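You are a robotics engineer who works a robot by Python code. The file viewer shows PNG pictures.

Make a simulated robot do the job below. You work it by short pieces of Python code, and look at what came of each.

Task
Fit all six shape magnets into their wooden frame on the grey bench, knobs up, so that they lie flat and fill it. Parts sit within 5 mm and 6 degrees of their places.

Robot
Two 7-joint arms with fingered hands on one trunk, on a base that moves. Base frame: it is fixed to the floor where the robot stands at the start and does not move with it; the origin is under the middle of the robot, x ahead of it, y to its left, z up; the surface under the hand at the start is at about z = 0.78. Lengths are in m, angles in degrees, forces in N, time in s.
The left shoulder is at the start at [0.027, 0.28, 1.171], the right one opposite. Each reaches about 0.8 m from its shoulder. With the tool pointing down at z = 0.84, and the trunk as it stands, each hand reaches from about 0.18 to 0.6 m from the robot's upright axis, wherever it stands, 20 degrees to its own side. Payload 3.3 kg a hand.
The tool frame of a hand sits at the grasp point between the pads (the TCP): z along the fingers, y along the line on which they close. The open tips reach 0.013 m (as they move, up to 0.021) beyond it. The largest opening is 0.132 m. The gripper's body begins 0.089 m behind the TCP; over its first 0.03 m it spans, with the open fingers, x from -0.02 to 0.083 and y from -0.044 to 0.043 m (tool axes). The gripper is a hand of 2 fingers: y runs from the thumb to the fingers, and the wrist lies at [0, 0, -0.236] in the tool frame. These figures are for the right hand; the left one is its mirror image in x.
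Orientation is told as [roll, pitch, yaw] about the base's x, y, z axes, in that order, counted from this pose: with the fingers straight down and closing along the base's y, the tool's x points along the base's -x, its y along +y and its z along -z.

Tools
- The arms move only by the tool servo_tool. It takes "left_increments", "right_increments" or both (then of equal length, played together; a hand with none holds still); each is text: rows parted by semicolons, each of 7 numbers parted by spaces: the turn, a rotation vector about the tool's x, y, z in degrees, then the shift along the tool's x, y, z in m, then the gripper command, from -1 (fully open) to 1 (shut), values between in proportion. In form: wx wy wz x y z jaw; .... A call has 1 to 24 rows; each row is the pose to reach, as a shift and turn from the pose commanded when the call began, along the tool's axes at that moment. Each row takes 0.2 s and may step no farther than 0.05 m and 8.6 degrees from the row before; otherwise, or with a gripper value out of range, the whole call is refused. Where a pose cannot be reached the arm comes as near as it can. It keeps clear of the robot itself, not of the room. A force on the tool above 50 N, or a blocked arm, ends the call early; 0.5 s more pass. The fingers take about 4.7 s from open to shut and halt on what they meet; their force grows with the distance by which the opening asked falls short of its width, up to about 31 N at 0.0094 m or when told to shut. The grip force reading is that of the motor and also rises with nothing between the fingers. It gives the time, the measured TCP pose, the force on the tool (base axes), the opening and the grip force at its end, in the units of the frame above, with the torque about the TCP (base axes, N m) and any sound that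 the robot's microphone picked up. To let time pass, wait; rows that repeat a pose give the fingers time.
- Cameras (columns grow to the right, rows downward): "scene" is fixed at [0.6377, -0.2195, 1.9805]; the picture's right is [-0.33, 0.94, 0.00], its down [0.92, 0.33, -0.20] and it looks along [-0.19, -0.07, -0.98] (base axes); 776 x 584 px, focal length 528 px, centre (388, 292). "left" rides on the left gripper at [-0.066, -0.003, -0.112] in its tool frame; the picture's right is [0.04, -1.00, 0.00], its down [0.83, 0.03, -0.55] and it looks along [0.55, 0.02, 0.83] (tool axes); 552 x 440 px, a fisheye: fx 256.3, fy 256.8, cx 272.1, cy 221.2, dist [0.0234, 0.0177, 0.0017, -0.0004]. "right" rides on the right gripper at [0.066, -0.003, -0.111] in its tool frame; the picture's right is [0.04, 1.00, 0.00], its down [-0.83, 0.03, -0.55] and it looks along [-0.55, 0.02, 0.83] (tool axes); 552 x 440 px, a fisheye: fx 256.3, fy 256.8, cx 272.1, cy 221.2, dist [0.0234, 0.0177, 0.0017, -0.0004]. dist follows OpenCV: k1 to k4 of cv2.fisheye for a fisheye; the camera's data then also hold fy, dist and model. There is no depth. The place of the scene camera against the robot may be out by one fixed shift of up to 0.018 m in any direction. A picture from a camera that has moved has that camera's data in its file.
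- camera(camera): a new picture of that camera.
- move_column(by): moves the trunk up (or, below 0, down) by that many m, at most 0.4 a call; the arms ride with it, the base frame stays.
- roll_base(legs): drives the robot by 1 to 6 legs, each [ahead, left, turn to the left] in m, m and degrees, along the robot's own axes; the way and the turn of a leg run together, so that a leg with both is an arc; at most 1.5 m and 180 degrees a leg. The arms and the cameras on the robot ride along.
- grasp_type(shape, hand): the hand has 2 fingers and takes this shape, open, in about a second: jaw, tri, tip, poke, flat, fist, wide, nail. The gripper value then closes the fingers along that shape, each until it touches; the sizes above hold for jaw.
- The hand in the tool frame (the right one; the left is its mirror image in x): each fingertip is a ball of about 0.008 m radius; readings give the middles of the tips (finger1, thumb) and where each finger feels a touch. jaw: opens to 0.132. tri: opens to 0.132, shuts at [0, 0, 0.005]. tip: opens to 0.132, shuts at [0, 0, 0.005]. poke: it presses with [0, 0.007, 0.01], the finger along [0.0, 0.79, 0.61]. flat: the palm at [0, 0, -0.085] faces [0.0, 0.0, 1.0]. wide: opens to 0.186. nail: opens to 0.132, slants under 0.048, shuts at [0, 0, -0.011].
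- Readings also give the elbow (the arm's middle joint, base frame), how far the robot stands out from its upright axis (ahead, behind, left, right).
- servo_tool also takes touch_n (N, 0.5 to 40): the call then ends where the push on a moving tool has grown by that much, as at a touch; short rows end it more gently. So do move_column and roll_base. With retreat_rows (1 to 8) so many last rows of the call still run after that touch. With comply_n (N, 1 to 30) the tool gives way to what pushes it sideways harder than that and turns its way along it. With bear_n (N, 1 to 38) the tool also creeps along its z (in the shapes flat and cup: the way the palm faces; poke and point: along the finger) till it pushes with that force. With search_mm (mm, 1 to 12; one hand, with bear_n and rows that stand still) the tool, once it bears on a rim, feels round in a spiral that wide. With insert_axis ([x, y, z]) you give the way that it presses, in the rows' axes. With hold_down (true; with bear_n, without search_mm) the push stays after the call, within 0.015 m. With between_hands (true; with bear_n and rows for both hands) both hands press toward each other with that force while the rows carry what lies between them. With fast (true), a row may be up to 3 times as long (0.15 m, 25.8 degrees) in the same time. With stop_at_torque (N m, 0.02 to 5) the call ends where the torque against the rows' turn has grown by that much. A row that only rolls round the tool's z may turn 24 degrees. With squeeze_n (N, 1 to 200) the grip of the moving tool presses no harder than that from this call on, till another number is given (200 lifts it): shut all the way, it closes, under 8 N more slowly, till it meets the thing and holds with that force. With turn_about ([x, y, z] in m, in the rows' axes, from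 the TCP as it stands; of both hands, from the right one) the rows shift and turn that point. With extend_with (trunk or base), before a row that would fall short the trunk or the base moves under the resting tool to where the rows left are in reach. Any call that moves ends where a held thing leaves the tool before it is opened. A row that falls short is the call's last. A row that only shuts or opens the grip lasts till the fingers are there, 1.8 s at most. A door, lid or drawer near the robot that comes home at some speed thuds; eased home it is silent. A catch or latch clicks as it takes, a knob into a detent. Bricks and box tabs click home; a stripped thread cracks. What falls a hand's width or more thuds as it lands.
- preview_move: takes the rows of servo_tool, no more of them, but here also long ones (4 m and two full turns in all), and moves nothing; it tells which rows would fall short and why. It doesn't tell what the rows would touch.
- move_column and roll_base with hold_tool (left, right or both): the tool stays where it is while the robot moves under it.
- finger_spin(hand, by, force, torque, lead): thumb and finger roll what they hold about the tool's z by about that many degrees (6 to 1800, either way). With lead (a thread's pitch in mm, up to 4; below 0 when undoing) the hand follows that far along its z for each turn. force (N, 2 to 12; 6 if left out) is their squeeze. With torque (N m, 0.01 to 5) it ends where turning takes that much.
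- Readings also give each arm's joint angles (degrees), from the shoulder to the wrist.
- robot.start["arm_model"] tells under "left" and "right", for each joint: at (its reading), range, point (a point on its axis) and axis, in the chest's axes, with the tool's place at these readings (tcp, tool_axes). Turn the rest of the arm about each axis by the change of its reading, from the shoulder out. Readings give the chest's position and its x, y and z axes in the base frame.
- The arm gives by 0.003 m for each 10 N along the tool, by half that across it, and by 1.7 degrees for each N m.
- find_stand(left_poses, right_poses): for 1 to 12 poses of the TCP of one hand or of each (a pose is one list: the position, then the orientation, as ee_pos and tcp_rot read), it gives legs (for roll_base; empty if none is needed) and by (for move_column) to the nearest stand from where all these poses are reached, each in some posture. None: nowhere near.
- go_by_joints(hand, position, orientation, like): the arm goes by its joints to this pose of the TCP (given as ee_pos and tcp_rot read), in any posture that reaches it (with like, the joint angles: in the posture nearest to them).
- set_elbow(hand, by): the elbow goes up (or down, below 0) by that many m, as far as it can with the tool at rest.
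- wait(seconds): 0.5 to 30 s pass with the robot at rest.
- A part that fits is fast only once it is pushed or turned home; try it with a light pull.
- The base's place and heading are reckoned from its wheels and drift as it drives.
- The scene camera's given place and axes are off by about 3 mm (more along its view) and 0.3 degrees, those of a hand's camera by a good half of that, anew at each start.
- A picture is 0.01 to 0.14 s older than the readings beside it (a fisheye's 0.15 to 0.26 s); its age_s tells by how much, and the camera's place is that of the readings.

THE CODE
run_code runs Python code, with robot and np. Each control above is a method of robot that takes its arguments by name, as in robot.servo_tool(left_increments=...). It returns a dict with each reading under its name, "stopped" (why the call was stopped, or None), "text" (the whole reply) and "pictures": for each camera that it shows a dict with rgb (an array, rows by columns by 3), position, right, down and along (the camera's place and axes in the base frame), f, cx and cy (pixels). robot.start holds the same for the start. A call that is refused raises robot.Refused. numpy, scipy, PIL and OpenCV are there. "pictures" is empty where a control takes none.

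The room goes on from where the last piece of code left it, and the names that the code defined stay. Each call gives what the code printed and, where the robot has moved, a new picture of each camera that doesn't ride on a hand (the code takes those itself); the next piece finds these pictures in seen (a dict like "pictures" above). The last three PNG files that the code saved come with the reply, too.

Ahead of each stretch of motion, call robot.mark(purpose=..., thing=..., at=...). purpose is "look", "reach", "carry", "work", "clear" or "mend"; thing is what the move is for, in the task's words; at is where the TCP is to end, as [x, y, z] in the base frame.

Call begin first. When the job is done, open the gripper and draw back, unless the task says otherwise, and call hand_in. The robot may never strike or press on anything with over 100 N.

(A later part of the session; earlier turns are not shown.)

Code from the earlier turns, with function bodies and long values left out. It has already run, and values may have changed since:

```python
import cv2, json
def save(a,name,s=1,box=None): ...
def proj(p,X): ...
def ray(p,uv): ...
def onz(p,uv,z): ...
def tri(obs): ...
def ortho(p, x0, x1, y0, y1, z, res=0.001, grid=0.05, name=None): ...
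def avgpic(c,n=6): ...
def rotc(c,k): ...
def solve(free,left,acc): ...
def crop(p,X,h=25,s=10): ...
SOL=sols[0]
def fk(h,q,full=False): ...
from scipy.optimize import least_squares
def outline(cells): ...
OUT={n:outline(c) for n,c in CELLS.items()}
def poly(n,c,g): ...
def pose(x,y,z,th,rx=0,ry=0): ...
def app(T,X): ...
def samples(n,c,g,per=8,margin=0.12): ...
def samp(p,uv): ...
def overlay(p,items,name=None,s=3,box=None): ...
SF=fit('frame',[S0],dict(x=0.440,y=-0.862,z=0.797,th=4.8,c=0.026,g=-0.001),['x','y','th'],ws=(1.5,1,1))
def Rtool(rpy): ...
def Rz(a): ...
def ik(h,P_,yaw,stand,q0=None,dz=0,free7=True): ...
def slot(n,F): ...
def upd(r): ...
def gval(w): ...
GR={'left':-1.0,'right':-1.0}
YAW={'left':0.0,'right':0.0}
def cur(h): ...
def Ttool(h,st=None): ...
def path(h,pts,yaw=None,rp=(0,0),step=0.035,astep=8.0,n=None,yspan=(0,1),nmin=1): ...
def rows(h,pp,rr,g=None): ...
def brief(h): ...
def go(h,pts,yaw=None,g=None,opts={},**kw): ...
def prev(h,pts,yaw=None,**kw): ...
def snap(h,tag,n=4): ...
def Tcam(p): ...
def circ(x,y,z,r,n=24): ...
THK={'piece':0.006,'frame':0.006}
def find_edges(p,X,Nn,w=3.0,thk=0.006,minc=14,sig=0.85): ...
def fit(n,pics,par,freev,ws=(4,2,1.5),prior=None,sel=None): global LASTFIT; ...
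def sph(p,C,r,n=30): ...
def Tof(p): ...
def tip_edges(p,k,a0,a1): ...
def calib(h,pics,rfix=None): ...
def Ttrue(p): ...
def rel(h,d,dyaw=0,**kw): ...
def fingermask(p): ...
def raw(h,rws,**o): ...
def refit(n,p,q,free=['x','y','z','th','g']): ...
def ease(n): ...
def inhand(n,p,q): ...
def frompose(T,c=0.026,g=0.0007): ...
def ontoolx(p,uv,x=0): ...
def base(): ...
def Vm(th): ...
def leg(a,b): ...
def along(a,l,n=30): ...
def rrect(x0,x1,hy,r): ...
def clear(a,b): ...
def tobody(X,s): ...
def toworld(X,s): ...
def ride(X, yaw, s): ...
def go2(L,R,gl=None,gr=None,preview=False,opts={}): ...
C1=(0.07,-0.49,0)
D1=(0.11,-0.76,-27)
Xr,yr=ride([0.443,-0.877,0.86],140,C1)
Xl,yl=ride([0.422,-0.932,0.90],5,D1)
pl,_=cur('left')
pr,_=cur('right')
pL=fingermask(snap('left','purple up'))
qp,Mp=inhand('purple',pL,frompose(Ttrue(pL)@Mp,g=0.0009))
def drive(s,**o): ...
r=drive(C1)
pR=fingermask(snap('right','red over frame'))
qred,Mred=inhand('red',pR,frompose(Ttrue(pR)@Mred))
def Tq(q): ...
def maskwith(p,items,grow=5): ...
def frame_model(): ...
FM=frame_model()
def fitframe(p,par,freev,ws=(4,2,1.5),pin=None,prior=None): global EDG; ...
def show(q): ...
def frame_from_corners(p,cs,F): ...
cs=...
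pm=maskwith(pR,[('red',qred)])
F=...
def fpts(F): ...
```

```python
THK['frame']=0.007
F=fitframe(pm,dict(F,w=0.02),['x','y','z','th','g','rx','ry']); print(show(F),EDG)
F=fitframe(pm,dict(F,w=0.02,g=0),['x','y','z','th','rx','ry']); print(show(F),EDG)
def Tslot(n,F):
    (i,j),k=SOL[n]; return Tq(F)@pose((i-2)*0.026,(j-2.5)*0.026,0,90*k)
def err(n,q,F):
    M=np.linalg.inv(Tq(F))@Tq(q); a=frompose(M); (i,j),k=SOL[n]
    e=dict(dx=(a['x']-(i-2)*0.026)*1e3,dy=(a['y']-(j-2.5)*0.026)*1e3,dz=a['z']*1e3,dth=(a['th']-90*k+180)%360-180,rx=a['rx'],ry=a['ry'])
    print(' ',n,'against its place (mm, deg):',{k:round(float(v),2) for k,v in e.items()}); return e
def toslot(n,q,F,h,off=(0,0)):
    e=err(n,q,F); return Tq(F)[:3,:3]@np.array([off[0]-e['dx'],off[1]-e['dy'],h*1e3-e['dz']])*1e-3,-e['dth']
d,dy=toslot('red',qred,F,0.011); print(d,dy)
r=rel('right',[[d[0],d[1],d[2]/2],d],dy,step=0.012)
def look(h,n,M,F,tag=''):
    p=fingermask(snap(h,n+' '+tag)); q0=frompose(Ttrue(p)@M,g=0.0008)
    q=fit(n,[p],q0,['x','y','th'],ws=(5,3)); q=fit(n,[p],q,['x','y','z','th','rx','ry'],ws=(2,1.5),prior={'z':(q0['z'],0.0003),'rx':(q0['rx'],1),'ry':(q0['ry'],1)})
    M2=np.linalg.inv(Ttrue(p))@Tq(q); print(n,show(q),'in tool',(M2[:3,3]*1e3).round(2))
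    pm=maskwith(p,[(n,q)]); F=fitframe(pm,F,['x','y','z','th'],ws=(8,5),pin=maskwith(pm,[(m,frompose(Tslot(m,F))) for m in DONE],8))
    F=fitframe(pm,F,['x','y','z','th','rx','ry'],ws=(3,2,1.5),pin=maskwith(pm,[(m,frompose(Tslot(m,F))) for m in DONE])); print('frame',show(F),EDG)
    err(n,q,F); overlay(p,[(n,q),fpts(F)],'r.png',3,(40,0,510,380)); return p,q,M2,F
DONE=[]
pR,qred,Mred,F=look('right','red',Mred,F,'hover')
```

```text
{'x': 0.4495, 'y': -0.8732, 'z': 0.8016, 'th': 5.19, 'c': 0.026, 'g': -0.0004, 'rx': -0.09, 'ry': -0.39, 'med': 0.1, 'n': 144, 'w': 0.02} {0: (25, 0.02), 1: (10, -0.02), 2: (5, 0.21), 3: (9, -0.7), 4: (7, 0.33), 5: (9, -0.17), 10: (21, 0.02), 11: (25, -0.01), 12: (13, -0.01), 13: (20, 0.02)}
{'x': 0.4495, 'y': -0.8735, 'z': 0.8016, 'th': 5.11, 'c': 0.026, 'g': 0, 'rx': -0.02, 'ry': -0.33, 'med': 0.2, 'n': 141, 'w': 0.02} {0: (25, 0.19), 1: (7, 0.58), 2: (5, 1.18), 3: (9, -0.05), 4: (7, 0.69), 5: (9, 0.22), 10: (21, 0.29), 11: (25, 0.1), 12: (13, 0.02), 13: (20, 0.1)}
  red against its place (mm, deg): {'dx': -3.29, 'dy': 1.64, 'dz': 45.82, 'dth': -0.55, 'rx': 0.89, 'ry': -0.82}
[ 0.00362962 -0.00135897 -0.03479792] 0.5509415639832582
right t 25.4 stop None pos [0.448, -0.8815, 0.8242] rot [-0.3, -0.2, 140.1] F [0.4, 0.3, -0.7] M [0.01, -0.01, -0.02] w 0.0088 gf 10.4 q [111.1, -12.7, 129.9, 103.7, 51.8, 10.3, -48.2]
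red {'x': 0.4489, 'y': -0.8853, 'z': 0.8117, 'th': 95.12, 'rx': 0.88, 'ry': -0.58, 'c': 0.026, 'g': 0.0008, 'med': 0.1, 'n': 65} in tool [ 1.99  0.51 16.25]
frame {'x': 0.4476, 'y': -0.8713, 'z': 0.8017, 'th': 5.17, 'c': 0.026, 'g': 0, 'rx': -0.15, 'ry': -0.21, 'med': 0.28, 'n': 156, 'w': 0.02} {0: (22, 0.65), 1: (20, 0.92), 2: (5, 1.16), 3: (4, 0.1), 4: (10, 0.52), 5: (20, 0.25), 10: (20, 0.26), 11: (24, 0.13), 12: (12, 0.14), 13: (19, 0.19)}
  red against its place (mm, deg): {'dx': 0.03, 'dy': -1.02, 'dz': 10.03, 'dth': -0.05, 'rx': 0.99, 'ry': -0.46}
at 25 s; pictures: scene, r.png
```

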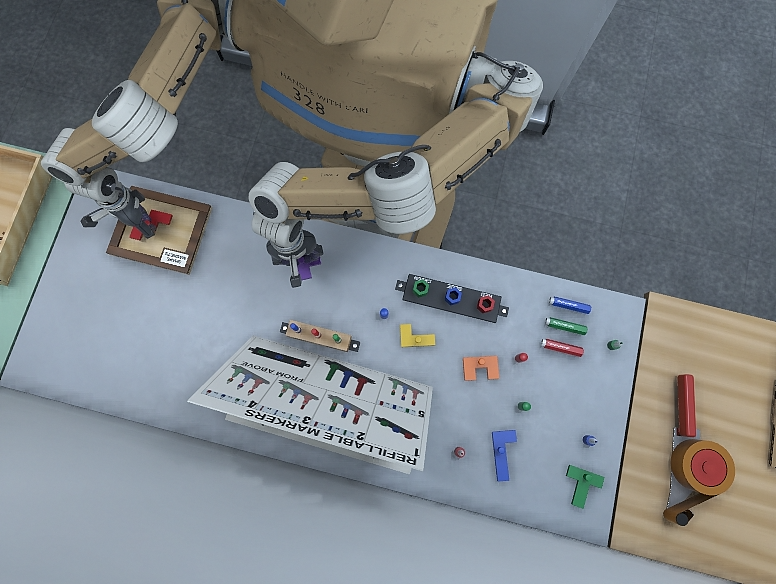

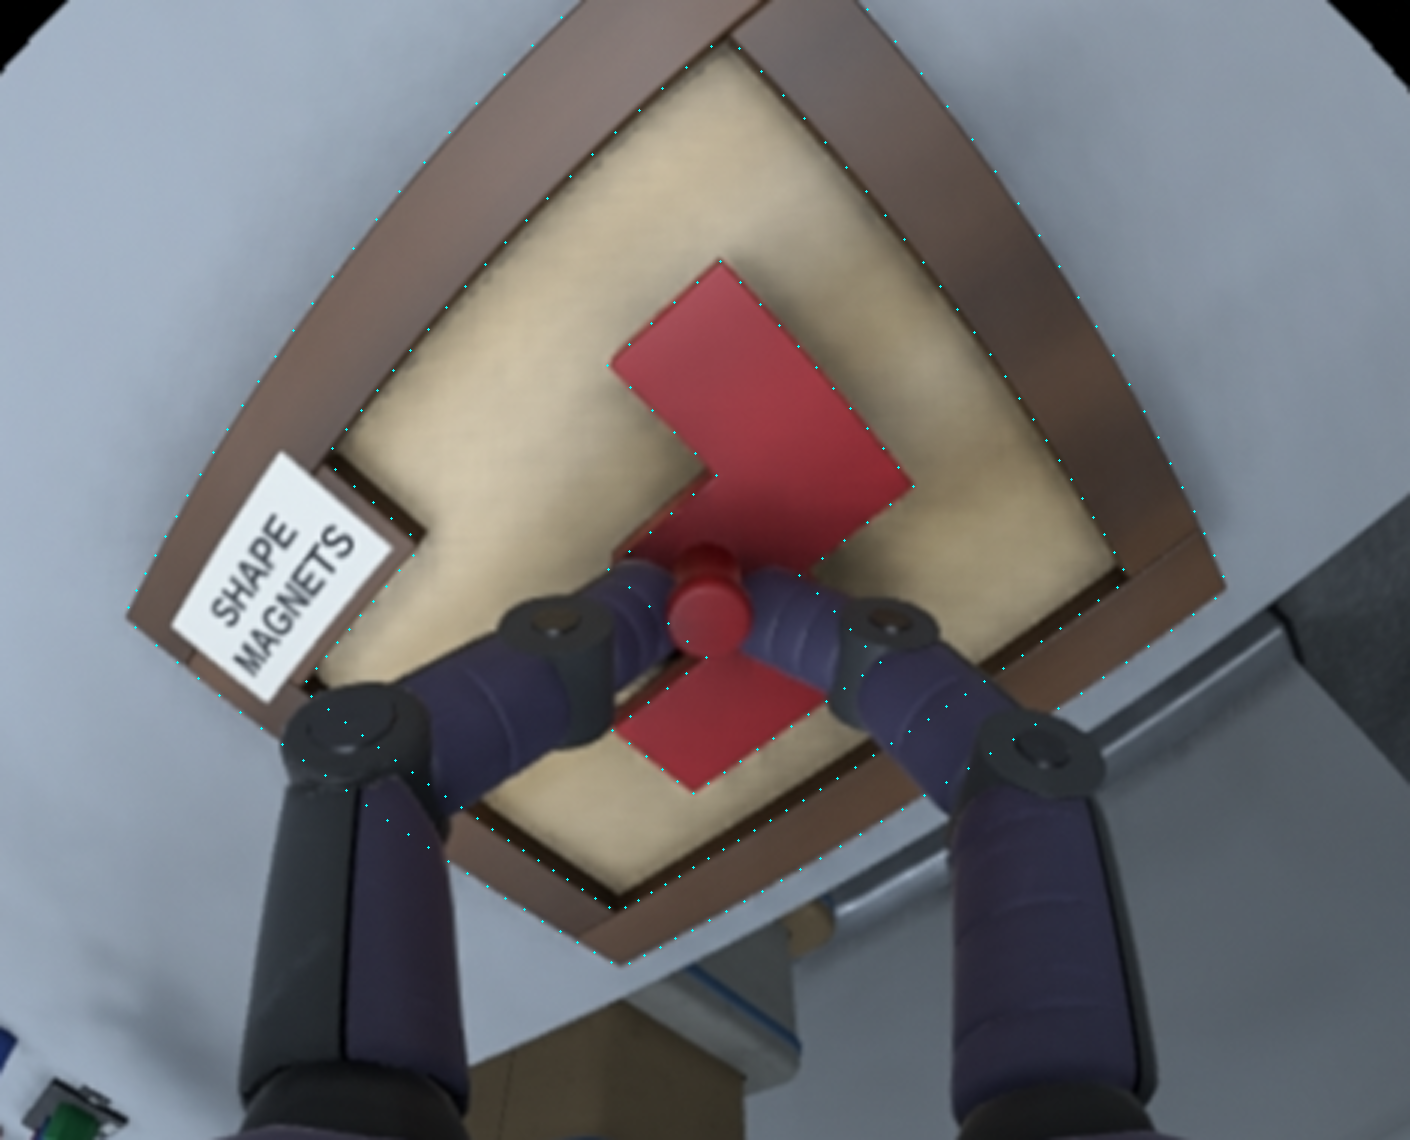

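```python
pm=maskwith(pR,[('red',qred)])
print(show(fitframe(pm,F,['x','y','z','th','g','w','rx','ry'])),EDG)
F=fitframe(pm,dict(F,g=-0.0005),['x','y','z','th','rx','ry']); print(show(F),EDG)
d,dy=toslot('red',qred,F,-0.0005); print(d,dy)
r=rel('right',[[d[0],d[1],d[2]*0.3],d],dy,step=0.004,opts=dict(touch_n=2.5))
pR,qred,Mred,F=look('right','red',Mred,F,'down')
```

```text
{'x': 0.4478, 'y': -0.8715, 'z': 0.8025, 'th': 5.24, 'c': 0.026, 'g': -0.0001, 'rx': -0.2, 'ry': -0.45, 'med': 0.09, 'n': 158, 'w': 0.0194} {0: (22, 0.01), 1: (20, 0.01), 2: (5, 0.29), 3: (4, -0.17), 4: (11, 0.09), 5: (20, -0.12), 10: (20, -0.02), 11: (24, 0.08), 12: (12, 0.05), 13: (20, -0.09)}
{'x': 0.4475, 'y': -0.8712, 'z': 0.8016, 'th': 5.23, 'c': 0.026, 'g': -0.0005, 'rx': -0.16, 'ry': -0.35, 'med': 0.1, 'n': 156, 'w': 0.02} {0: (22, 0.01), 1: (20, 0.01), 2: (5, 0.19), 3: (4, -0.48), 4: (10, 0.21), 5: (20, -0.1), 10: (20, 0.0), 11: (24, 0.09), 12: (12, -0.01), 13: (19, 0.0)}
  red against its place (mm, deg): {'dx': 0.11, 'dy': -1.16, 'dz': 10.1, 'dth': -0.11, 'rx': 1.02, 'ry': -0.32}
[-0.0001469   0.00111477 -0.01060621] 0.11082761791419671
right t 26.5 stop None pos [0.4469, -0.8813, 0.8145] rot [-0.3, -0.2, 140.1] F [-0.4, -0.7, 0.4] M [0.03, 0.0, 0.01] w 0.0088 gf 11.1 q [109.7, -12.5, 130.4, 103.0, 51.4, 9.2, -47.9]
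red {'x': 0.4493, 'y': -0.8845, 'z': 0.8027, 'th': 95.15, 'rx': 0.87, 'ry': -0.57, 'c': 0.026, 'g': 0.0008, 'med': 0.11, 'n': 67} in tool [ 2.03  0.53 16.21]
frame {'x': 0.4479, 'y': -0.8709, 'z': 0.8015, 'th': 5.16, 'c': 0.026, 'g': -0.0005, 'rx': -0.17, 'ry': -0.3, 'med': 0.09, 'n': 155, 'w': 0.02} {0: (21, 0.02), 1: (20, 0.01), 2: (5, 0.27), 3: (3, -0.98), 4: (11, 0.21), 5: (19, -0.1), 10: (20, -0.01), 11: (24, 0.08), 12: (12, -0.01), 13: (20, -0.01)}
  red against its place (mm, deg): {'dx': 0.12, 'dy': -0.69, 'dz': 1.08, 'dth': -0.02, 'rx': 1.01, 'ry': -0.36}
at 27 s; pictures: scene, r.png
```

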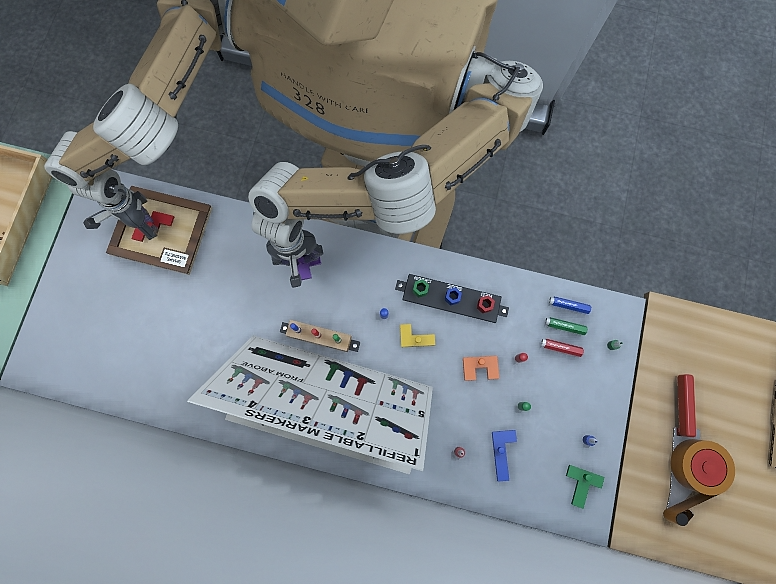

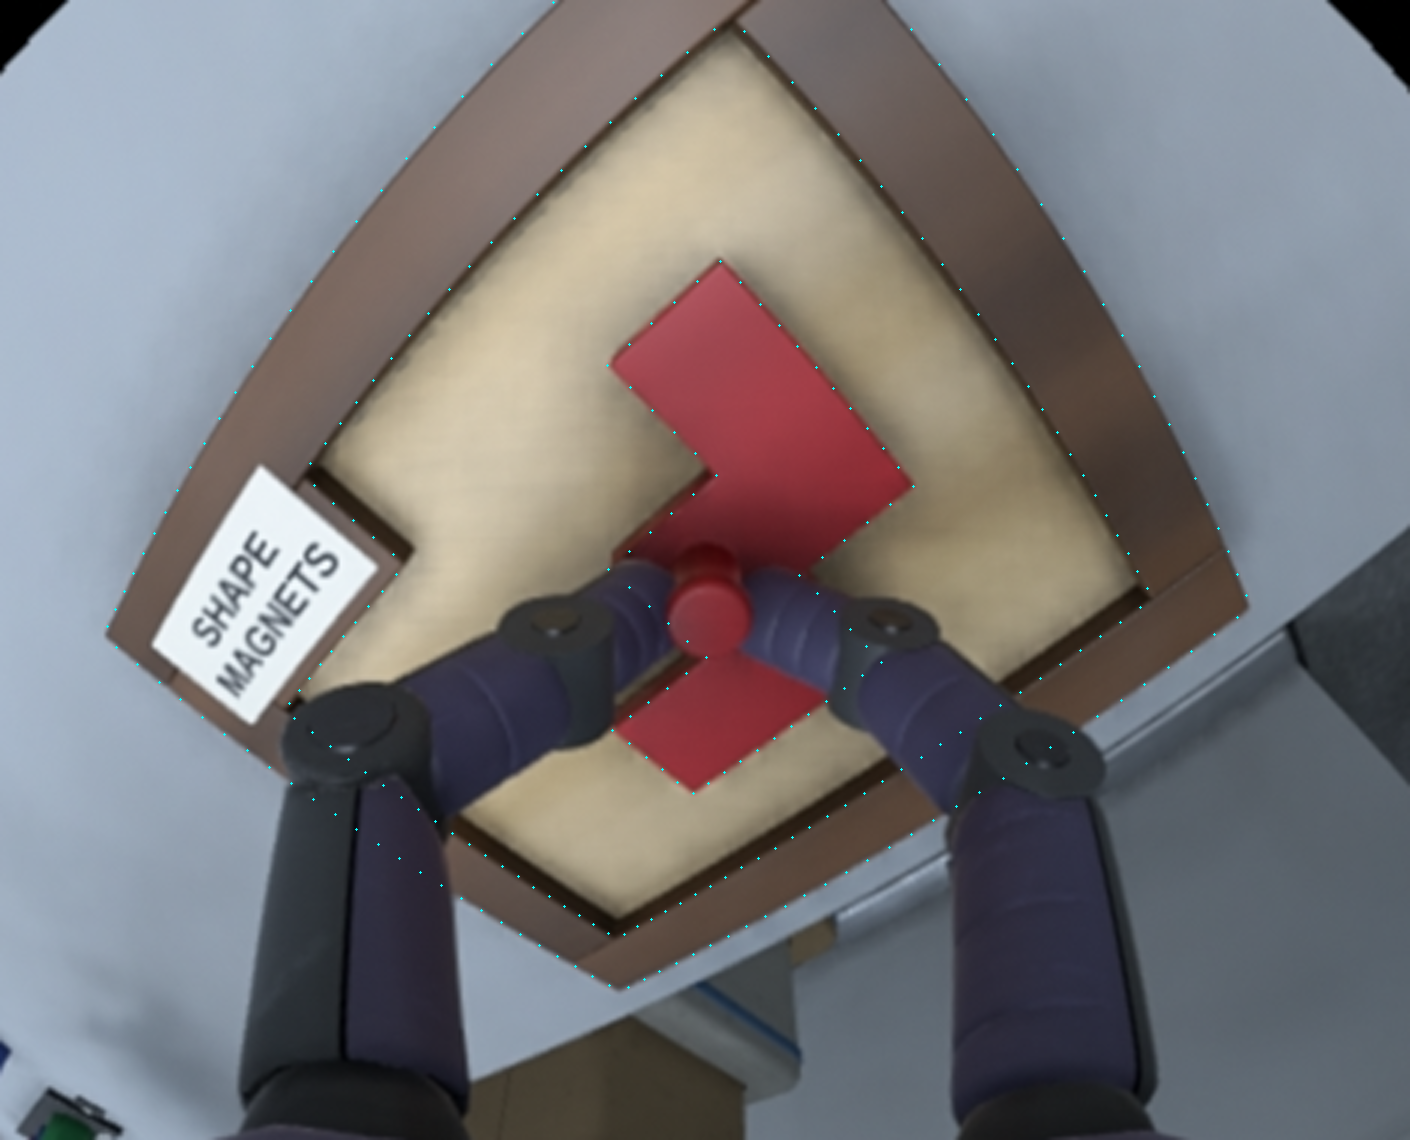

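```python
pm=maskwith(pR,[('red',qred)])
print(show(fitframe(pm,F,['x','y','z','th','g','w','rx','ry'])),EDG)
F=fitframe(pm,dict(F,g=-0.0002,w=0.0196),['x','y','z','th','rx','ry']); print(show(F),EDG)
d,dy=toslot('red',qred,F,-0.003); print(d,dy)
r=rel('right',[[d[0],d[1],d[2]*0.2],d],0,step=0.001,opts=dict(touch_n=1.5))
pR,qred,Mred,F=look('right','red',Mred,F,'down')
```

```text
{'x': 0.4481, 'y': -0.871, 'z': 0.8019, 'th': 5.16, 'c': 0.026, 'g': -0.0003, 'rx': -0.18, 'ry': -0.33, 'med': 0.09, 'n': 155, 'w': 0.0197} {0: (21, -0.01), 1: (20, 0.01), 2: (5, 0.3), 3: (3, -0.81), 4: (11, 0.12), 5: (19, -0.11), 10: (20, -0.01), 11: (24, 0.05), 12: (12, 0.01), 13: (20, -0.06)}
{'x': 0.4481, 'y': -0.8711, 'z': 0.8021, 'th': 5.17, 'c': 0.026, 'g': -0.0002, 'rx': -0.2, 'ry': -0.33, 'med': 0.09, 'n': 155, 'w': 0.0196} {0: (21, 0.01), 1: (20, 0.01), 2: (5, 0.31), 3: (3, -0.7), 4: (11, 0.12), 5: (19, -0.1), 10: (20, 0.01), 11: (24, 0.08), 12: (12, 0.03), 13: (20, -0.03)}
  red against its place (mm, deg): {'dx': -0.09, 'dy': -0.5, 'dz': 0.47, 'dth': -0.02, 'rx': 1.05, 'ry': -0.34}
[ 6.20537066e-05  4.89571997e-04 -3.47605522e-03] 0.02370999945986796
right t 27.9 stop stopped in row 4 (right hand): the force on the tool changed by as much as was asked; the commanded pose now lies on the row's line, as far along as the tool got pos [0.4473, -0.8817, 0.8139] rot [-0.3, -0.2, 140.1] F [-0.4, -0.3, 0.2] M [-0.01, 0.0, 0.01] w 0.0093 gf 10.8 q [109.5, -12.6, 130.4, 102.9, 51.3, 9.1, -47.7]
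red {'x': 0.4485, 'y': -0.8841, 'z': 0.801, 'th': 95.05, 'rx': -0.19, 'ry': -0.29, 'c': 0.026, 'g': 0.0008, 'med': 0.1, 'n': 67} in tool [ 2.11  0.64 16.08]
frame {'x': 0.4472, 'y': -0.8709, 'z': 0.8018, 'th': 5.21, 'c': 0.026, 'g': -0.0002, 'rx': -0.13, 'ry': -0.28, 'med': 0.1, 'n': 154, 'w': 0.0196} {0: (21, 0.09), 1: (20, 0.02), 2: (5, 0.37), 3: (2, -0.27), 4: (11, 0.11), 5: (19, -0.1), 10: (20, 0.0), 11: (24, 0.0), 12: (12, -0.01), 13: (20, -0.01)}
  red against its place (mm, deg): {'dx': 0.09, 'dy': -0.2, 'dz': -0.81, 'dth': -0.16, 'rx': -0.05, 'ry': -0.0}
at 28 s; pictures: scene, r.png
```

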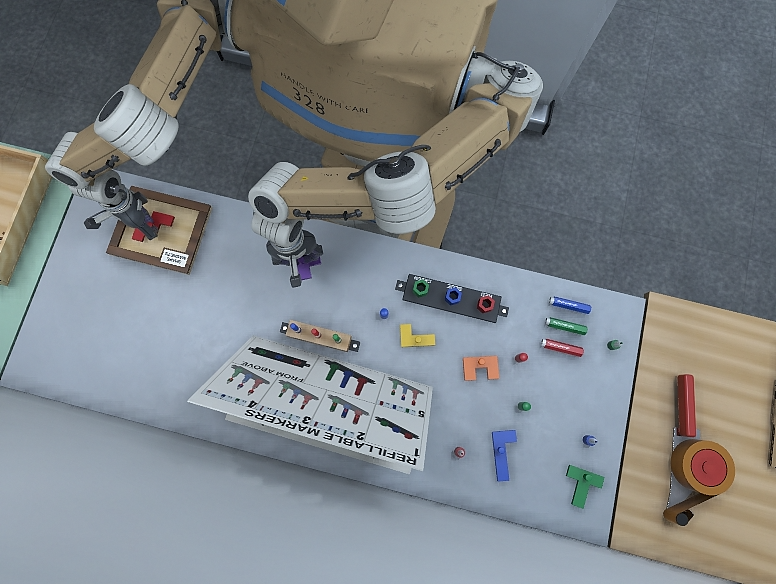

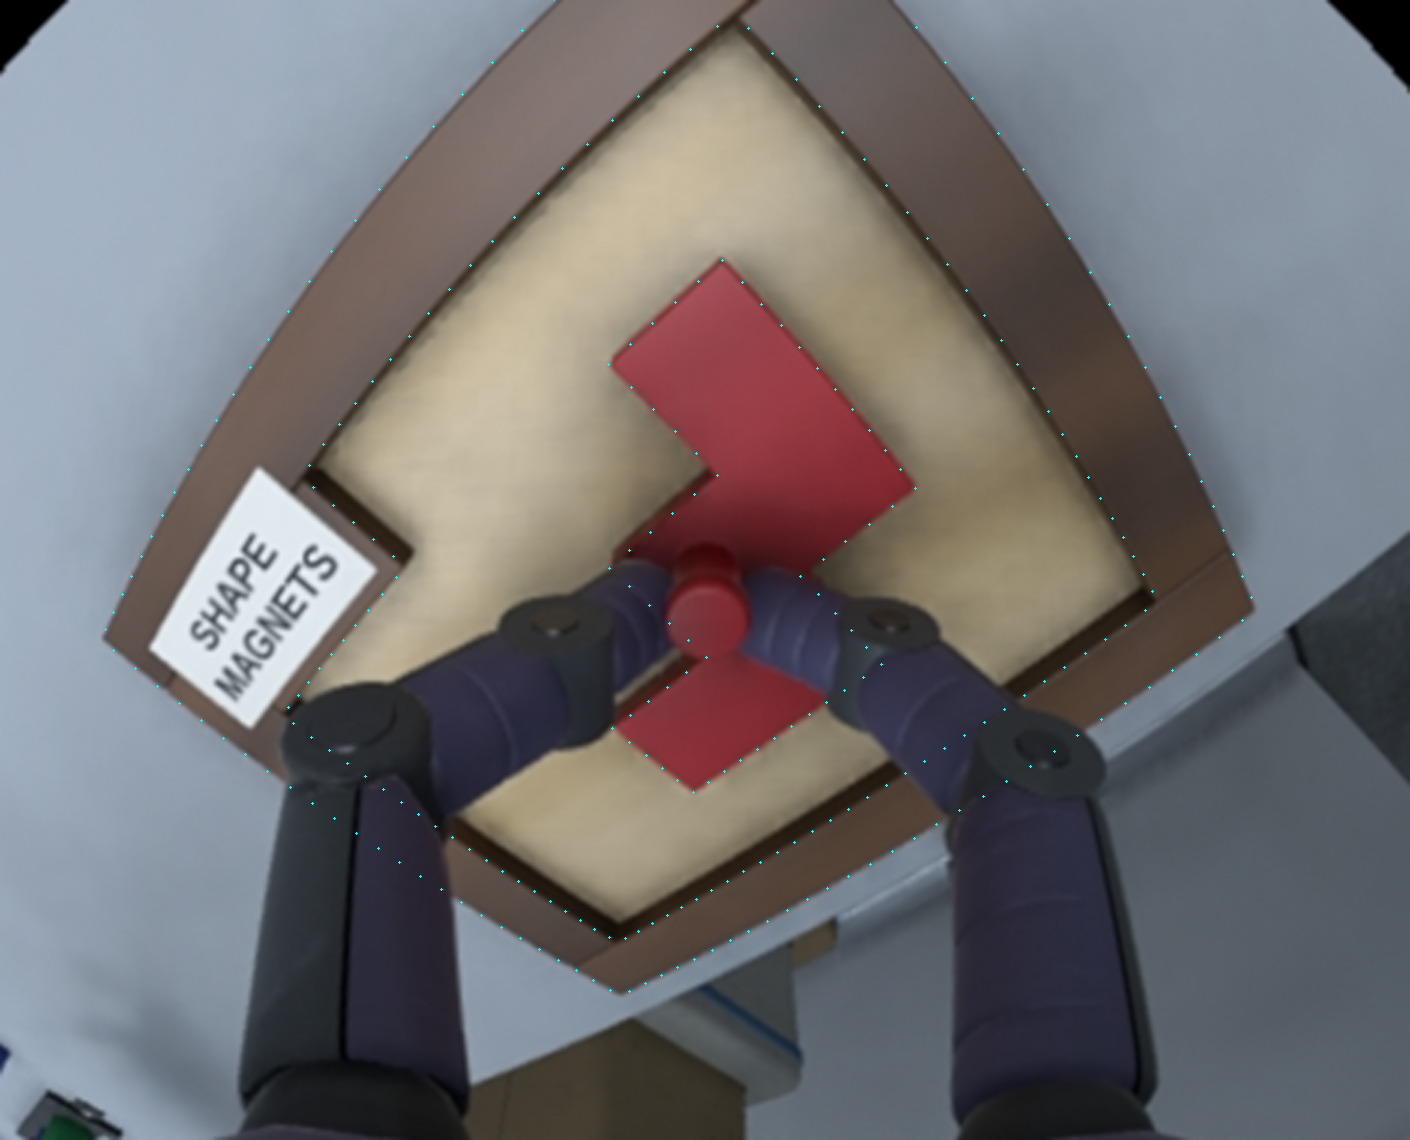

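```python
def release(h,X,yaw,w=0.027,up=0.05):
    p0,r0=cur(h); g=gval(w)
    pp,rr=path(h,[p0+[0,0,max(up,(X[2]-p0[2])*0.8)],X],yaw,yspan=(0.3,1),step=0.025)
    pp=np.vstack([p0,p0+[0,0,0.003],pp]); rr=np.vstack([r0,r0,rr]); assert len(pp)<=24,len(pp)
    a={h+'_increments':rows(h,pp,rr,g)}; t=robot.preview_move(**a)['text']
    if not t.startswith('every row is in reach'): print(t); return
    r=upd(robot.servo_tool(**a)); GR[h]=g; YAW[h]=yaw; brief(h); return r
B2=(0.02,-0.04,27); A2=(0.06,-0.07,-30)
X,y=ride([0.4875,-0.206,0.92],156,B2); print(X,y,ik('right',[0.4875,-0.206,0.92],156,B2),ik('right',[0.4875,-0.206,0.80],156,B2))
robot.mark(purpose='clear',thing='red shape magnet',at=X.tolist())
r=release('right',X,y); DONE=['red']
def check(h,F,names=None,name='r.png'):
    p=fingermask(snap(h,'check')); 
    F=fitframe(p,F,['x','y','z','th'],ws=(8,5),pin=maskwith(p,[(m,frompose(Tslot(m,F))) for m in DONE],8))
    F=fitframe(p,F,['x','y','z','th','rx','ry'],ws=(3,2,1.5),pin=maskwith(p,[(m,frompose(Tslot(m,F))) for m in DONE])); print('frame',show(F))
    its=[]
    for n in names or DONE:
        q=frompose(Tslot(n,F)@pose(0,0,-0.0008,0),g=0.0008); q=fit(n,[p],q,['x','y','th'],ws=(2.5,1.5,1.5)); print('  n',q['n'],'med',round(q['med'],2),end=''); err(n,q,F); its.append((n,q))
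    c=proj(p,fpts(F)); b=(max(0,int(c[:,0].min())-8),max(0,int(c[:,1].min())-8),min(552,int(c[:,0].max())+8),min(440,int(c[:,1].max())+8))
    overlay(p,its+[fpts(F)],name,min(7,1300//(b[2]-b[0])),b); return p,F
pR,F=check('right',F)
```

```text
[ 0.4125239 -0.8525364  0.92     ] 128.8 (array([126., -23., 124., 119.,  58.,  18., -41.]), 0.0) (array([104., -21., 125., 112.,  57.,  -0., -36.]), 0.0)
right t 31.4 stop None pos [0.4125, -0.8519, 0.9195] rot [0.0, 0.1, 129.1] F [0.5, 0.3, -0.3] M [-0.02, 0.02, 0.02] w 0.0272 gf 0.0 q [135.3, -16.9, 137.8, 121.0, 42.7, 20.4, -44.4]
frame {'x': 0.4481, 'y': -0.8703, 'z': 0.8039, 'th': 5.22, 'c': 0.026, 'g': -0.0002, 'rx': -0.28, 'ry': -0.18, 'med': 0.1, 'n': 162, 'w': 0.0196}
  n 91 med 0.3  red against its place (mm, deg): {'dx': 0.47, 'dy': -0.32, 'dz': -0.8, 'dth': 0.1, 'rx': 0.0, 'ry': -0.0}
at 31 s; pictures: scene, r.png
```

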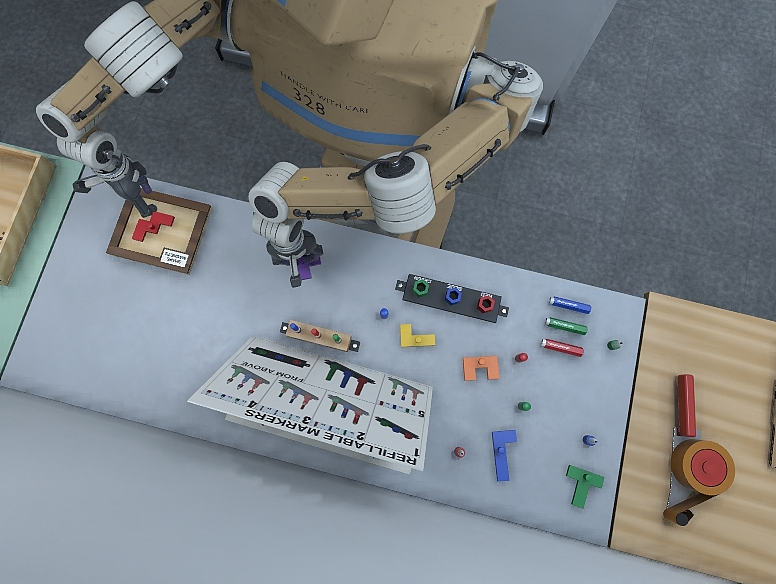

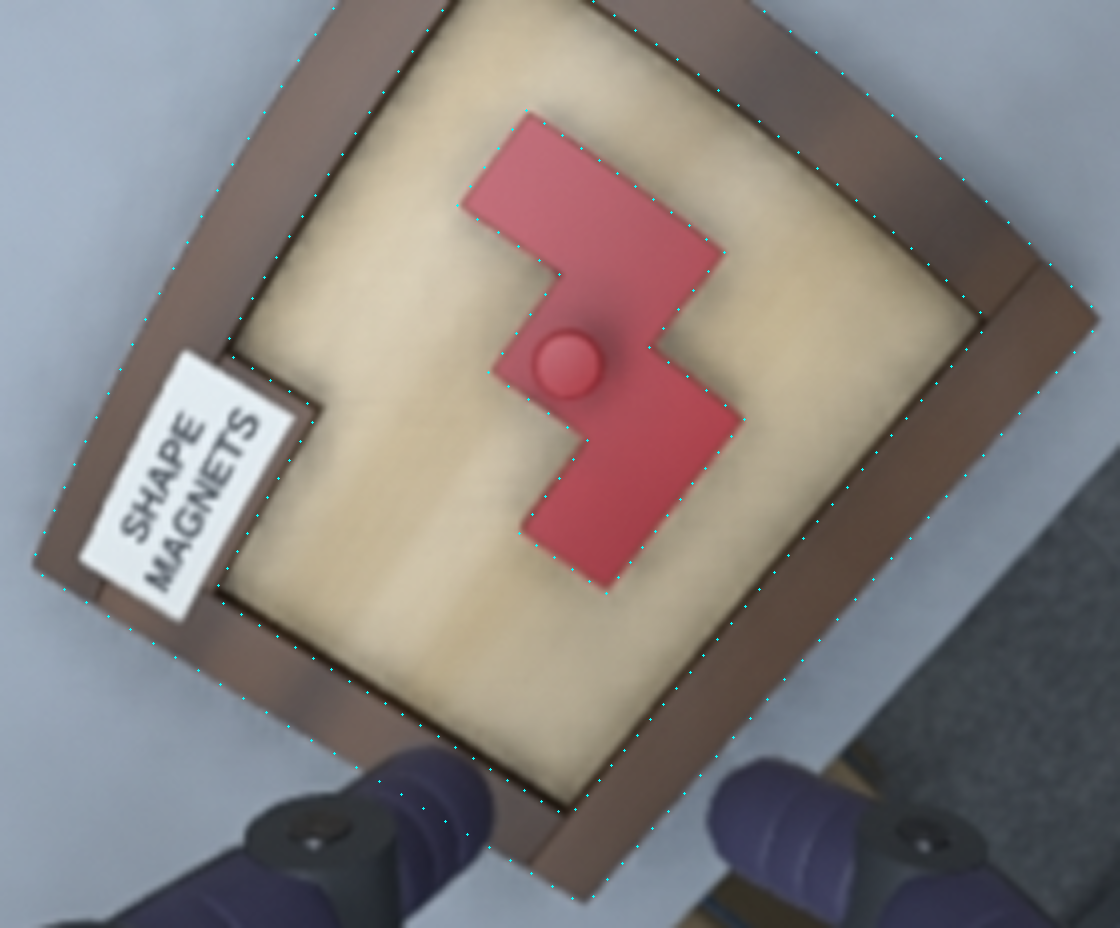

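```python
D1=(0.108,-0.765,-27); print(clear(base(),D1))
robot.mark(purpose='carry',thing='purple shape magnet',at=[0.427,-0.937,0.815])
r=drive(D1)
pL=fingermask(snap('left','purple over frame'))
overlay(pL,[fpts(F)],'l.png',2.5)
```

```text
{'col': 0.05, 'grey': 0.015, 'part': 0.262, 'foot': 0.174, 'legL': 0.422, 'legR': 0.075}
leg [  0.1   -0.26 -26.8 ] -> [  0.1113  -0.7674 -26.6   ] None
left t 34.3 stop None pos [0.4227, -0.9396, 0.8968] rot [0.3, -0.1, 5.1] F [-1.0, 0.3, 0.4] M [0.0, -0.02, 0.0] w 0.0113 gf 9.5 q [114.3, -15.6, -113.0, 80.6, -64.6, 25.7, -50.3]
right t 34.3 stop None pos [0.2535, -1.244, 0.9192] rot [0.0, 0.2, 102.5] F [0.7, 0.3, 1.7] M [0.01, 0.01, 0.02] w 0.0272 gf 0.0 q [138.1, -13.5, 143.1, 121.3, 36.0, 21.1, -45.9]
at 34 s; pictures: scene, l.png
```

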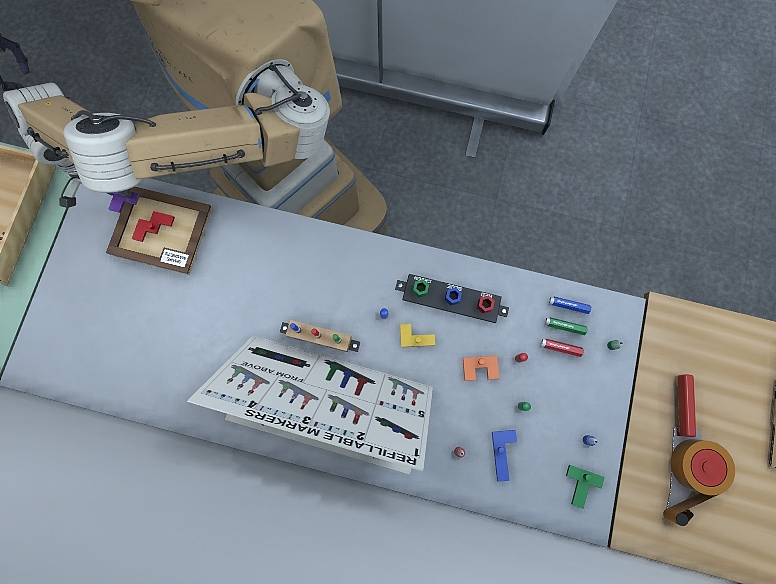

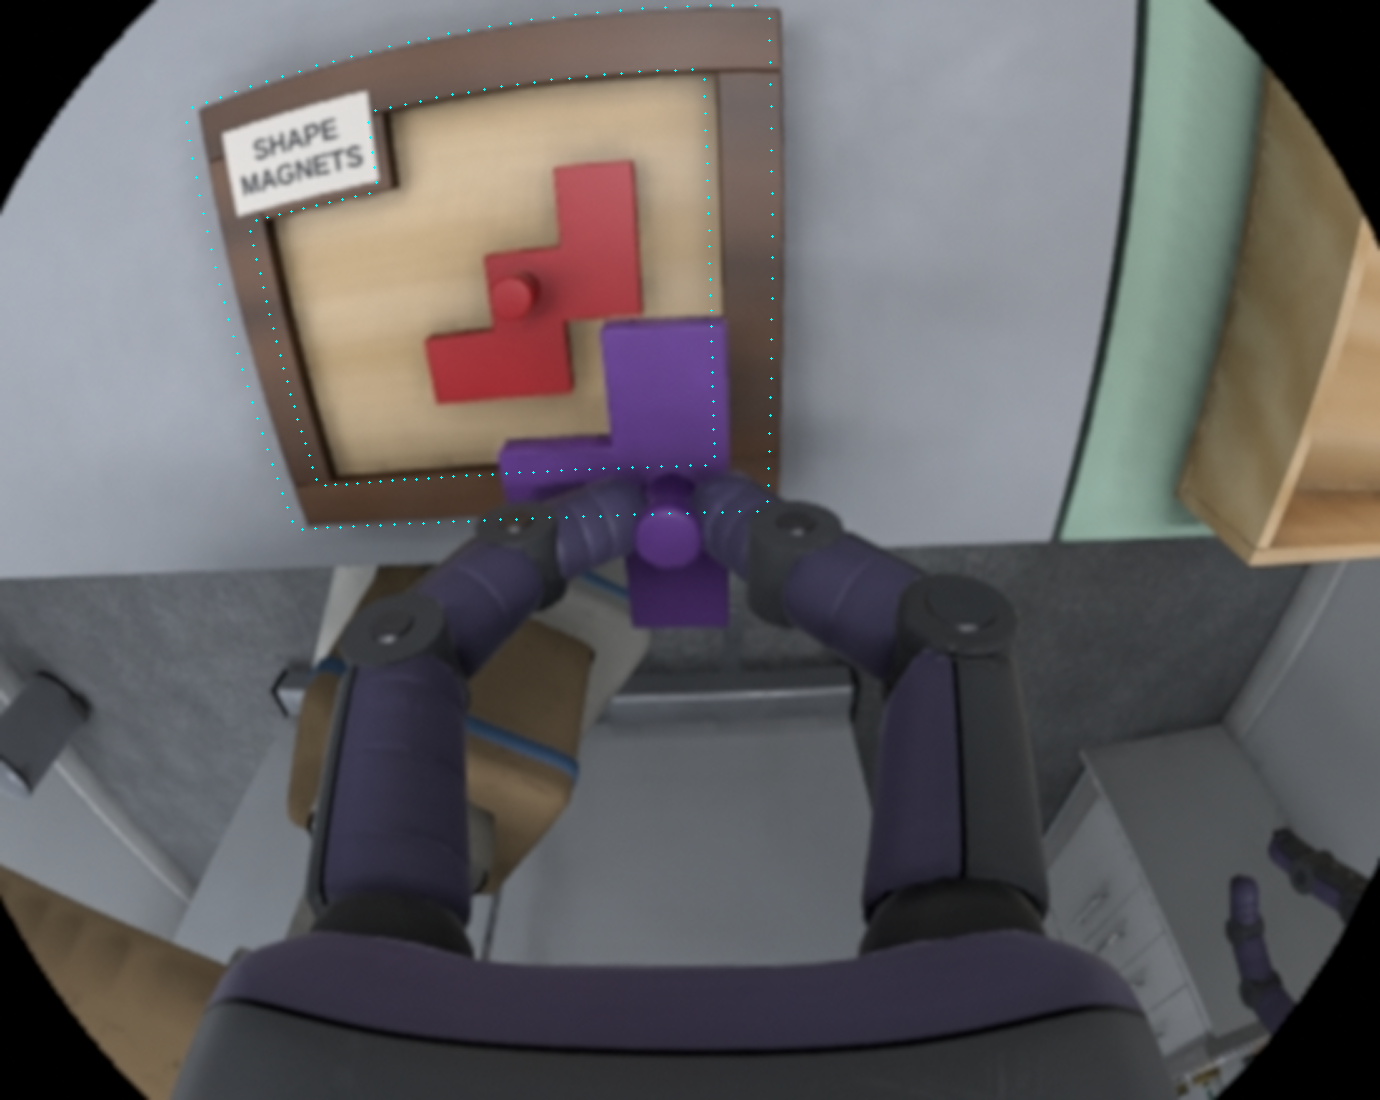

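```python
b0=onz(pL,np.array([1180,495])/2.5,0.782); dr=ray(pL,np.array([1252,563])/2.5); t=np.linalg.norm(b0[:2]-pL['position'][:2])/np.linalg.norm(dr[:2]); print('box corner',b0,pL['position']+t*dr)
def wide_frame(p,F,items=[],rng=0.012):
    # coarse search on the contrast across the outer edge
    pm=maskwith(p,items); Xc,Xg,Xw,N0,I=FM; best=None; G=p['rgb'][...,2].astype(np.float32); H,W=G.shape
    for dth in (-1.5,0,1.5):
      q=dict(F,th=F['th']+dth); X=fpts(q)[I>=10]; Nn=(N0@Tq(q)[:3,:3].T)[I>=10]
      for dx in np.arange(-rng,rng+1e-6,0.0015):
        for dy in np.arange(-rng,rng+1e-6,0.0015):
            a=proj(p,X+[dx,dy,0]+Nn*0.0015).round().astype(int); b=proj(p,X+[dx,dy,0]-Nn*0.0015).round().astype(int)
            ok=(np.minimum(a,b).min(1)>=0)&(np.maximum(a,b)[:,0]<W)&(np.maximum(a,b)[:,1]<H); a=a[ok];b=b[ok]; ok=~pm['mask'][a[:,1],a[:,0]]
            s=(G[a[ok,1],a[ok,0]]-G[b[ok,1],b[ok,0]]).sum()
            if best is None or s>best[0]: best=(s,dict(q,x=F['x']+dx,y=F['y']+dy))
    return best[1]
qp=frompose(Ttrue(pL)@Mp,g=0.0008)
F=wide_frame(pL,dict(F,z=0.7995,rx=0,ry=0),[('purple',qp)])
pm=maskwith(pL,[('purple',qp)])
F=fitframe(pm,F,['x','y','z','th','rx','ry']); print(show(F),EDG)
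print(show(fitframe(pm,F,['x','y','z','th','rx','ry','g','w'])),EDG)
q=fit('red',[pm],frompose(Tslot('red',F)@pose(0,0,-0.0008,0),g=0.0008),['x','y','th','g']); print(show(q)); err('red',q,F)
q=fit('red',[pm],q,['x','y','z','th','g']); print(show(q)); err('red',q,F)
for fr in (['x','y','z','th','rx','ry'],['x','y','z','th','rx','ry','g']):
    q=fit('purple',[pL],qp,fr); print(show(q),(np.linalg.inv(Ttrue(pL))@Tq(q))[:3,3],{int(i):(int((LASTFIT[0]==i).sum()),round(float(np.median(LASTFIT[1][LASTFIT[0]==i])),2)) for i in np.unique(LASTFIT[0])})
overlay(pL,[('purple',q),app(Tq(q),circ(0,0,0.018,0.007))],'l.png',8,(190,115,310,260))
```

```text
box corner [ 0.38409969 -1.18604758  0.782     ] [ 0.38309865 -1.18562839  0.83924738]
{'x': 0.4481, 'y': -0.8743, 'z': 0.8023, 'th': 5.24, 'c': 0.026, 'g': -0.0002, 'rx': -1.27, 'ry': -0.54, 'med': 0.1, 'n': 131, 'w': 0.0196} {0: (13, -0.19), 1: (10, 0.08), 2: (5, -0.01), 3: (1, -0.22), 4: (20, -0.01), 5: (13, -0.1), 10: (23, -0.2), 11: (21, 0.02), 12: (25, -0.09)}
{'x': 0.4482, 'y': -0.8745, 'z': 0.8033, 'th': 5.24, 'c': 0.026, 'g': 0.0002, 'rx': -1.45, 'ry': -0.55, 'med': 0.11, 'n': 134, 'w': 0.0193} {0: (13, -0.08), 1: (10, 0.11), 2: (5, 0.03), 3: (4, -0.25), 4: (20, -0.0), 5: (13, -0.12), 10: (23, -0.07), 11: (21, 0.11), 12: (25, -0.06)}
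{'x': 0.4504, 'y': -0.8881, 'z': np.float64(0.8018), 'th': 95.47, 'rx': np.float64(-1.27), 'ry': np.float64(-0.54), 'c': 0.026, 'g': 0.001, 'med': 0.17, 'n': 89}
  red against its place (mm, deg): {'dx': 1.05, 'dy': -0.91, 'dz': -0.83, 'dth': 0.23, 'rx': -0.0, 'ry': -0.0}
{'x': 0.45, 'y': -0.8877, 'z': 0.7999, 'th': 95.41, 'rx': np.float64(-1.27), 'ry': np.float64(-0.54), 'c': 0.026, 'g': 0.0008, 'med': 0.11, 'n': 89}
  red against its place (mm, deg): {'dx': 0.67, 'dy': -0.46, 'dz': -2.73, 'dth': 0.17, 'rx': 0.0, 'ry': -0.0}
{'x': 0.4205, 'y': -0.9393, 'z': 0.8847, 'th': -84.45, 'rx': -1.28, 'ry': -1.44, 'c': 0.026, 'g': 0.0008, 'med': 0.11, 'n': 42} [0.00022087 0.00012363 0.01399278] {1: (6, -0.14), 2: (8, -0.0), 3: (13, -0.07), 4: (6, 0.02), 5: (8, -0.0), 7: (1, 0.38)}
{'x': 0.4199, 'y': -0.9393, 'z': 0.8833, 'th': -84.41, 'rx': -1.11, 'ry': -0.71, 'c': 0.026, 'g': 0.0006, 'med': 0.1, 'n': 43} [0.00079766 0.00018214 0.01536557] {1: (6, 0.04), 2: (8, -0.01), 3: (13, 0.02), 4: (6, -0.01), 5: (8, -0.0), 6: (1, -1.51), 7: (1, -0.03)}
at 34 s; pictures: l.png
```

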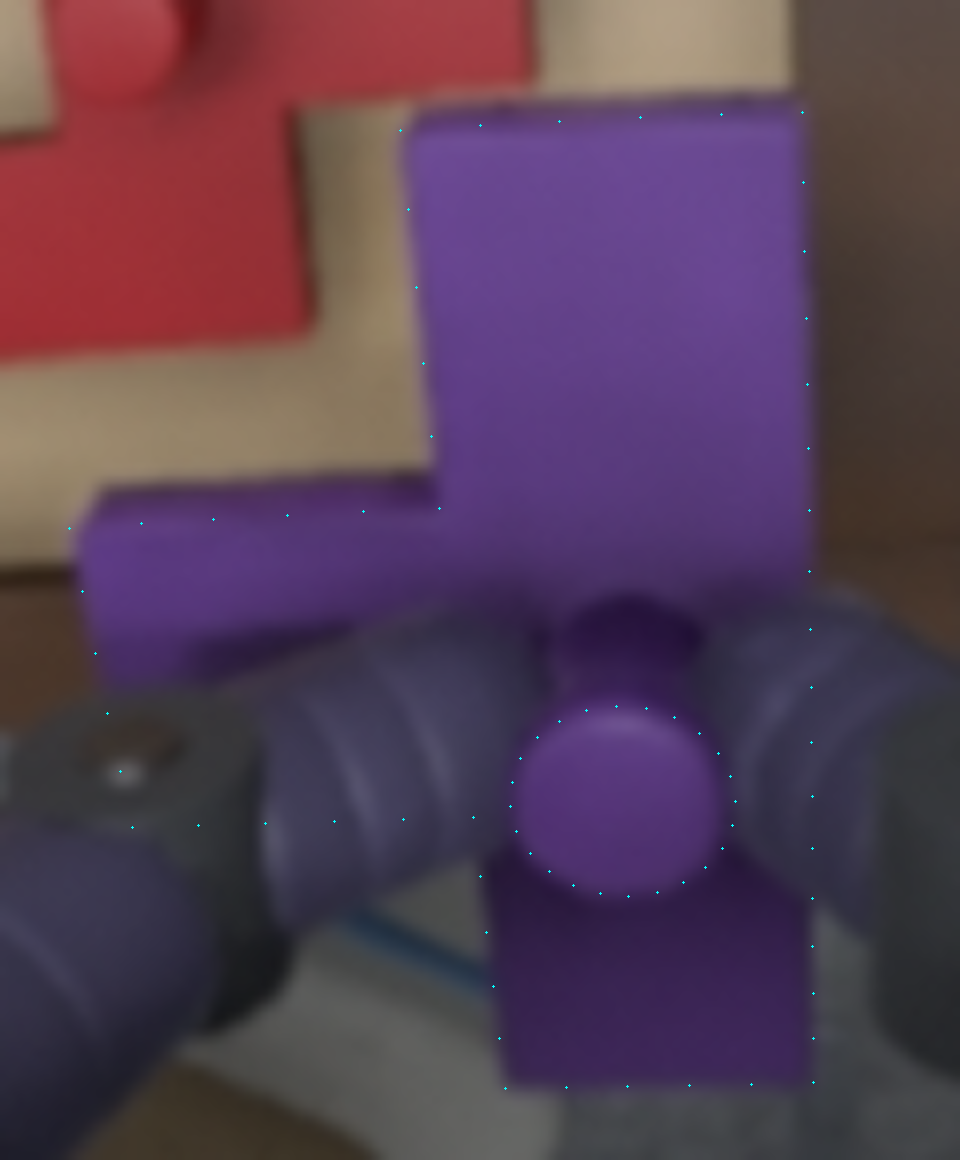

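```python
TP={'rx':(0,0.25),'ry':(0,0.25)}
def framefit(p,F,items=[],wide=0):
    if wide: F=wide_frame(p,F,items,wide)
    pm=maskwith(p,items); pin=lambda F,g:maskwith(pm,[(m,frompose(Tslot(m,F))) for m in DONE],g)
    F=fitframe(pm,F,['x','y','z','th'],ws=(8,5),pin=pin(F,8),prior={'z':(F['z'],0.002)})
    F=fitframe(pm,F,['x','y','z','th','rx','ry'],ws=(3,2,1.5),pin=pin(F,5),prior=TP); print('frame',show(F),EDG); return F
def look(h,n,M,F,tag='',wide=0,p=None,zin=None):
    p=p or fingermask(snap(h,n+' '+tag)); M=M.copy(); q0=frompose(Ttrue(p)@M,g=0.0007); z0=q0['z']-((zin or M[2,3])-M[2,3])
    q=fit(n,[p],q0,['x','y','th'],ws=(5,3)); q=fit(n,[p],q,['x','y','z','th','rx','ry','g'],ws=(2,1.5),prior={'z':(z0,0.0004),'rx':(q0['rx'],1),'ry':(q0['ry'],1),'g':(0.00075,0.0002)})
    M2=np.linalg.inv(Ttrue(p))@Tq(q); print(n,show(q),'in tool',(M2[:3,3]*1e3).round(2))
    F=framefit(p,F,[(n,q)],wide); its=[]
    for m in DONE:
        try:
            a=fit(m,[maskwith(p,[(n,q)])],frompose(Tslot(m,F)@pose(0,0,-0.0008,0),g=0.0008),['x','y','th'],ws=(2.5,1.5,1.5)); print('  (n',a['n'],'med %.2f)'%a['med'],end=''); err(m,a,F); its.append((m,a))
        except Exception as e: print(m,'not seen')
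    err(n,q,F); overlay(p,[(n,q),fpts(F)]+its,'r.png',3,(40,0,510,380)); return p,q,M2,F
pL,qp,Mp,F=look('left','purple',Mp,dict(F,rx=0,ry=0),p=pL,zin=0.0156)
d,dy=toslot('purple',qp,F,0.012); print(d,dy)
r=rel('left',[[d[0],d[1],d[2]/2],d],dy,step=0.02)
pL,qp,Mp,F=look('left','purple',Mp,F,'hover',wide=0.006,zin=0.0156)
```

```text
purple {'x': 0.4198, 'y': -0.9393, 'z': 0.8832, 'th': -84.39, 'rx': -0.7, 'ry': -0.65, 'c': 0.026, 'g': 0.0006, 'med': 0.09, 'n': 42} in tool [ 0.86  0.18 15.49]
frame {'x': 0.4483, 'y': -0.8745, 'z': 0.8012, 'th': 5.42, 'c': 0.026, 'g': -0.0002, 'rx': -0.37, 'ry': -0.17, 'med': 0.12, 'n': 133, 'w': 0.0196} {0: (13, -0.28), 1: (12, -0.05), 2: (5, 0.34), 3: (1, -0.3), 4: (20, 0.01), 5: (13, 0.02), 10: (23, -0.4), 11: (21, -0.03), 12: (25, 0.1)}
  (n 89 med 0.20)  red against its place (mm, deg): {'dx': 0.58, 'dy': -0.42, 'dz': -0.8, 'dth': 0.07, 'rx': -0.0, 'ry': -0.0}
  purple against its place (mm, deg): {'dx': -8.34, 'dy': 2.66, 'dz': 81.64, 'dth': 0.19, 'rx': -0.37, 'ry': -0.45}
  purple against its place (mm, deg): {'dx': -8.34, 'dy': 2.66, 'dz': 81.64, 'dth': 0.19, 'rx': -0.37, 'ry': -0.45}
[ 0.00875683 -0.00230667 -0.06959801] -0.1906435673045621
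left t 36.8 stop None pos [0.4313, -0.9424, 0.8282] rot [0.2, -0.2, 5.2] F [-0.5, 0.4, -0.6] M [0.01, 0.03, -0.02] w 0.0113 gf 9.9 q [100.7, -16.9, -114.5, 72.3, -66.5, 15.8, -57.1]
purple {'x': 0.4294, 'y': -0.9407, 'z': 0.8128, 'th': -84.67, 'rx': -1.28, 'ry': -0.31, 'c': 0.026, 'g': 0.0006, 'med': 0.11, 'n': 52} in tool [ 1.01  0.31 15.61]
frame {'x': 0.45, 'y': -0.872, 'z': 0.8002, 'th': 5.45, 'c': 0.026, 'g': -0.0002, 'rx': -0.14, 'ry': -0.12, 'med': 0.09, 'n': 127, 'w': 0.0196} {0: (8, -0.01), 1: (20, -0.06), 2: (5, 0.53), 3: (9, -1.19), 4: (19, 0.08), 5: (1, 0.21), 10: (14, -0.35), 11: (13, -0.03), 12: (23, 0.03), 13: (15, 0.09)}
  (n 57 med 0.10)  red against its place (mm, deg): {'dx': 0.25, 'dy': -0.07, 'dz': -0.8, 'dth': -0.23, 'rx': -0.0, 'ry': -0.0}
  purple against its place (mm, deg): {'dx': -0.96, 'dy': -1.48, 'dz': 12.51, 'dth': -0.12, 'rx': -1.15, 'ry': -0.08}
at 37 s; pictures: scene, r.png
```

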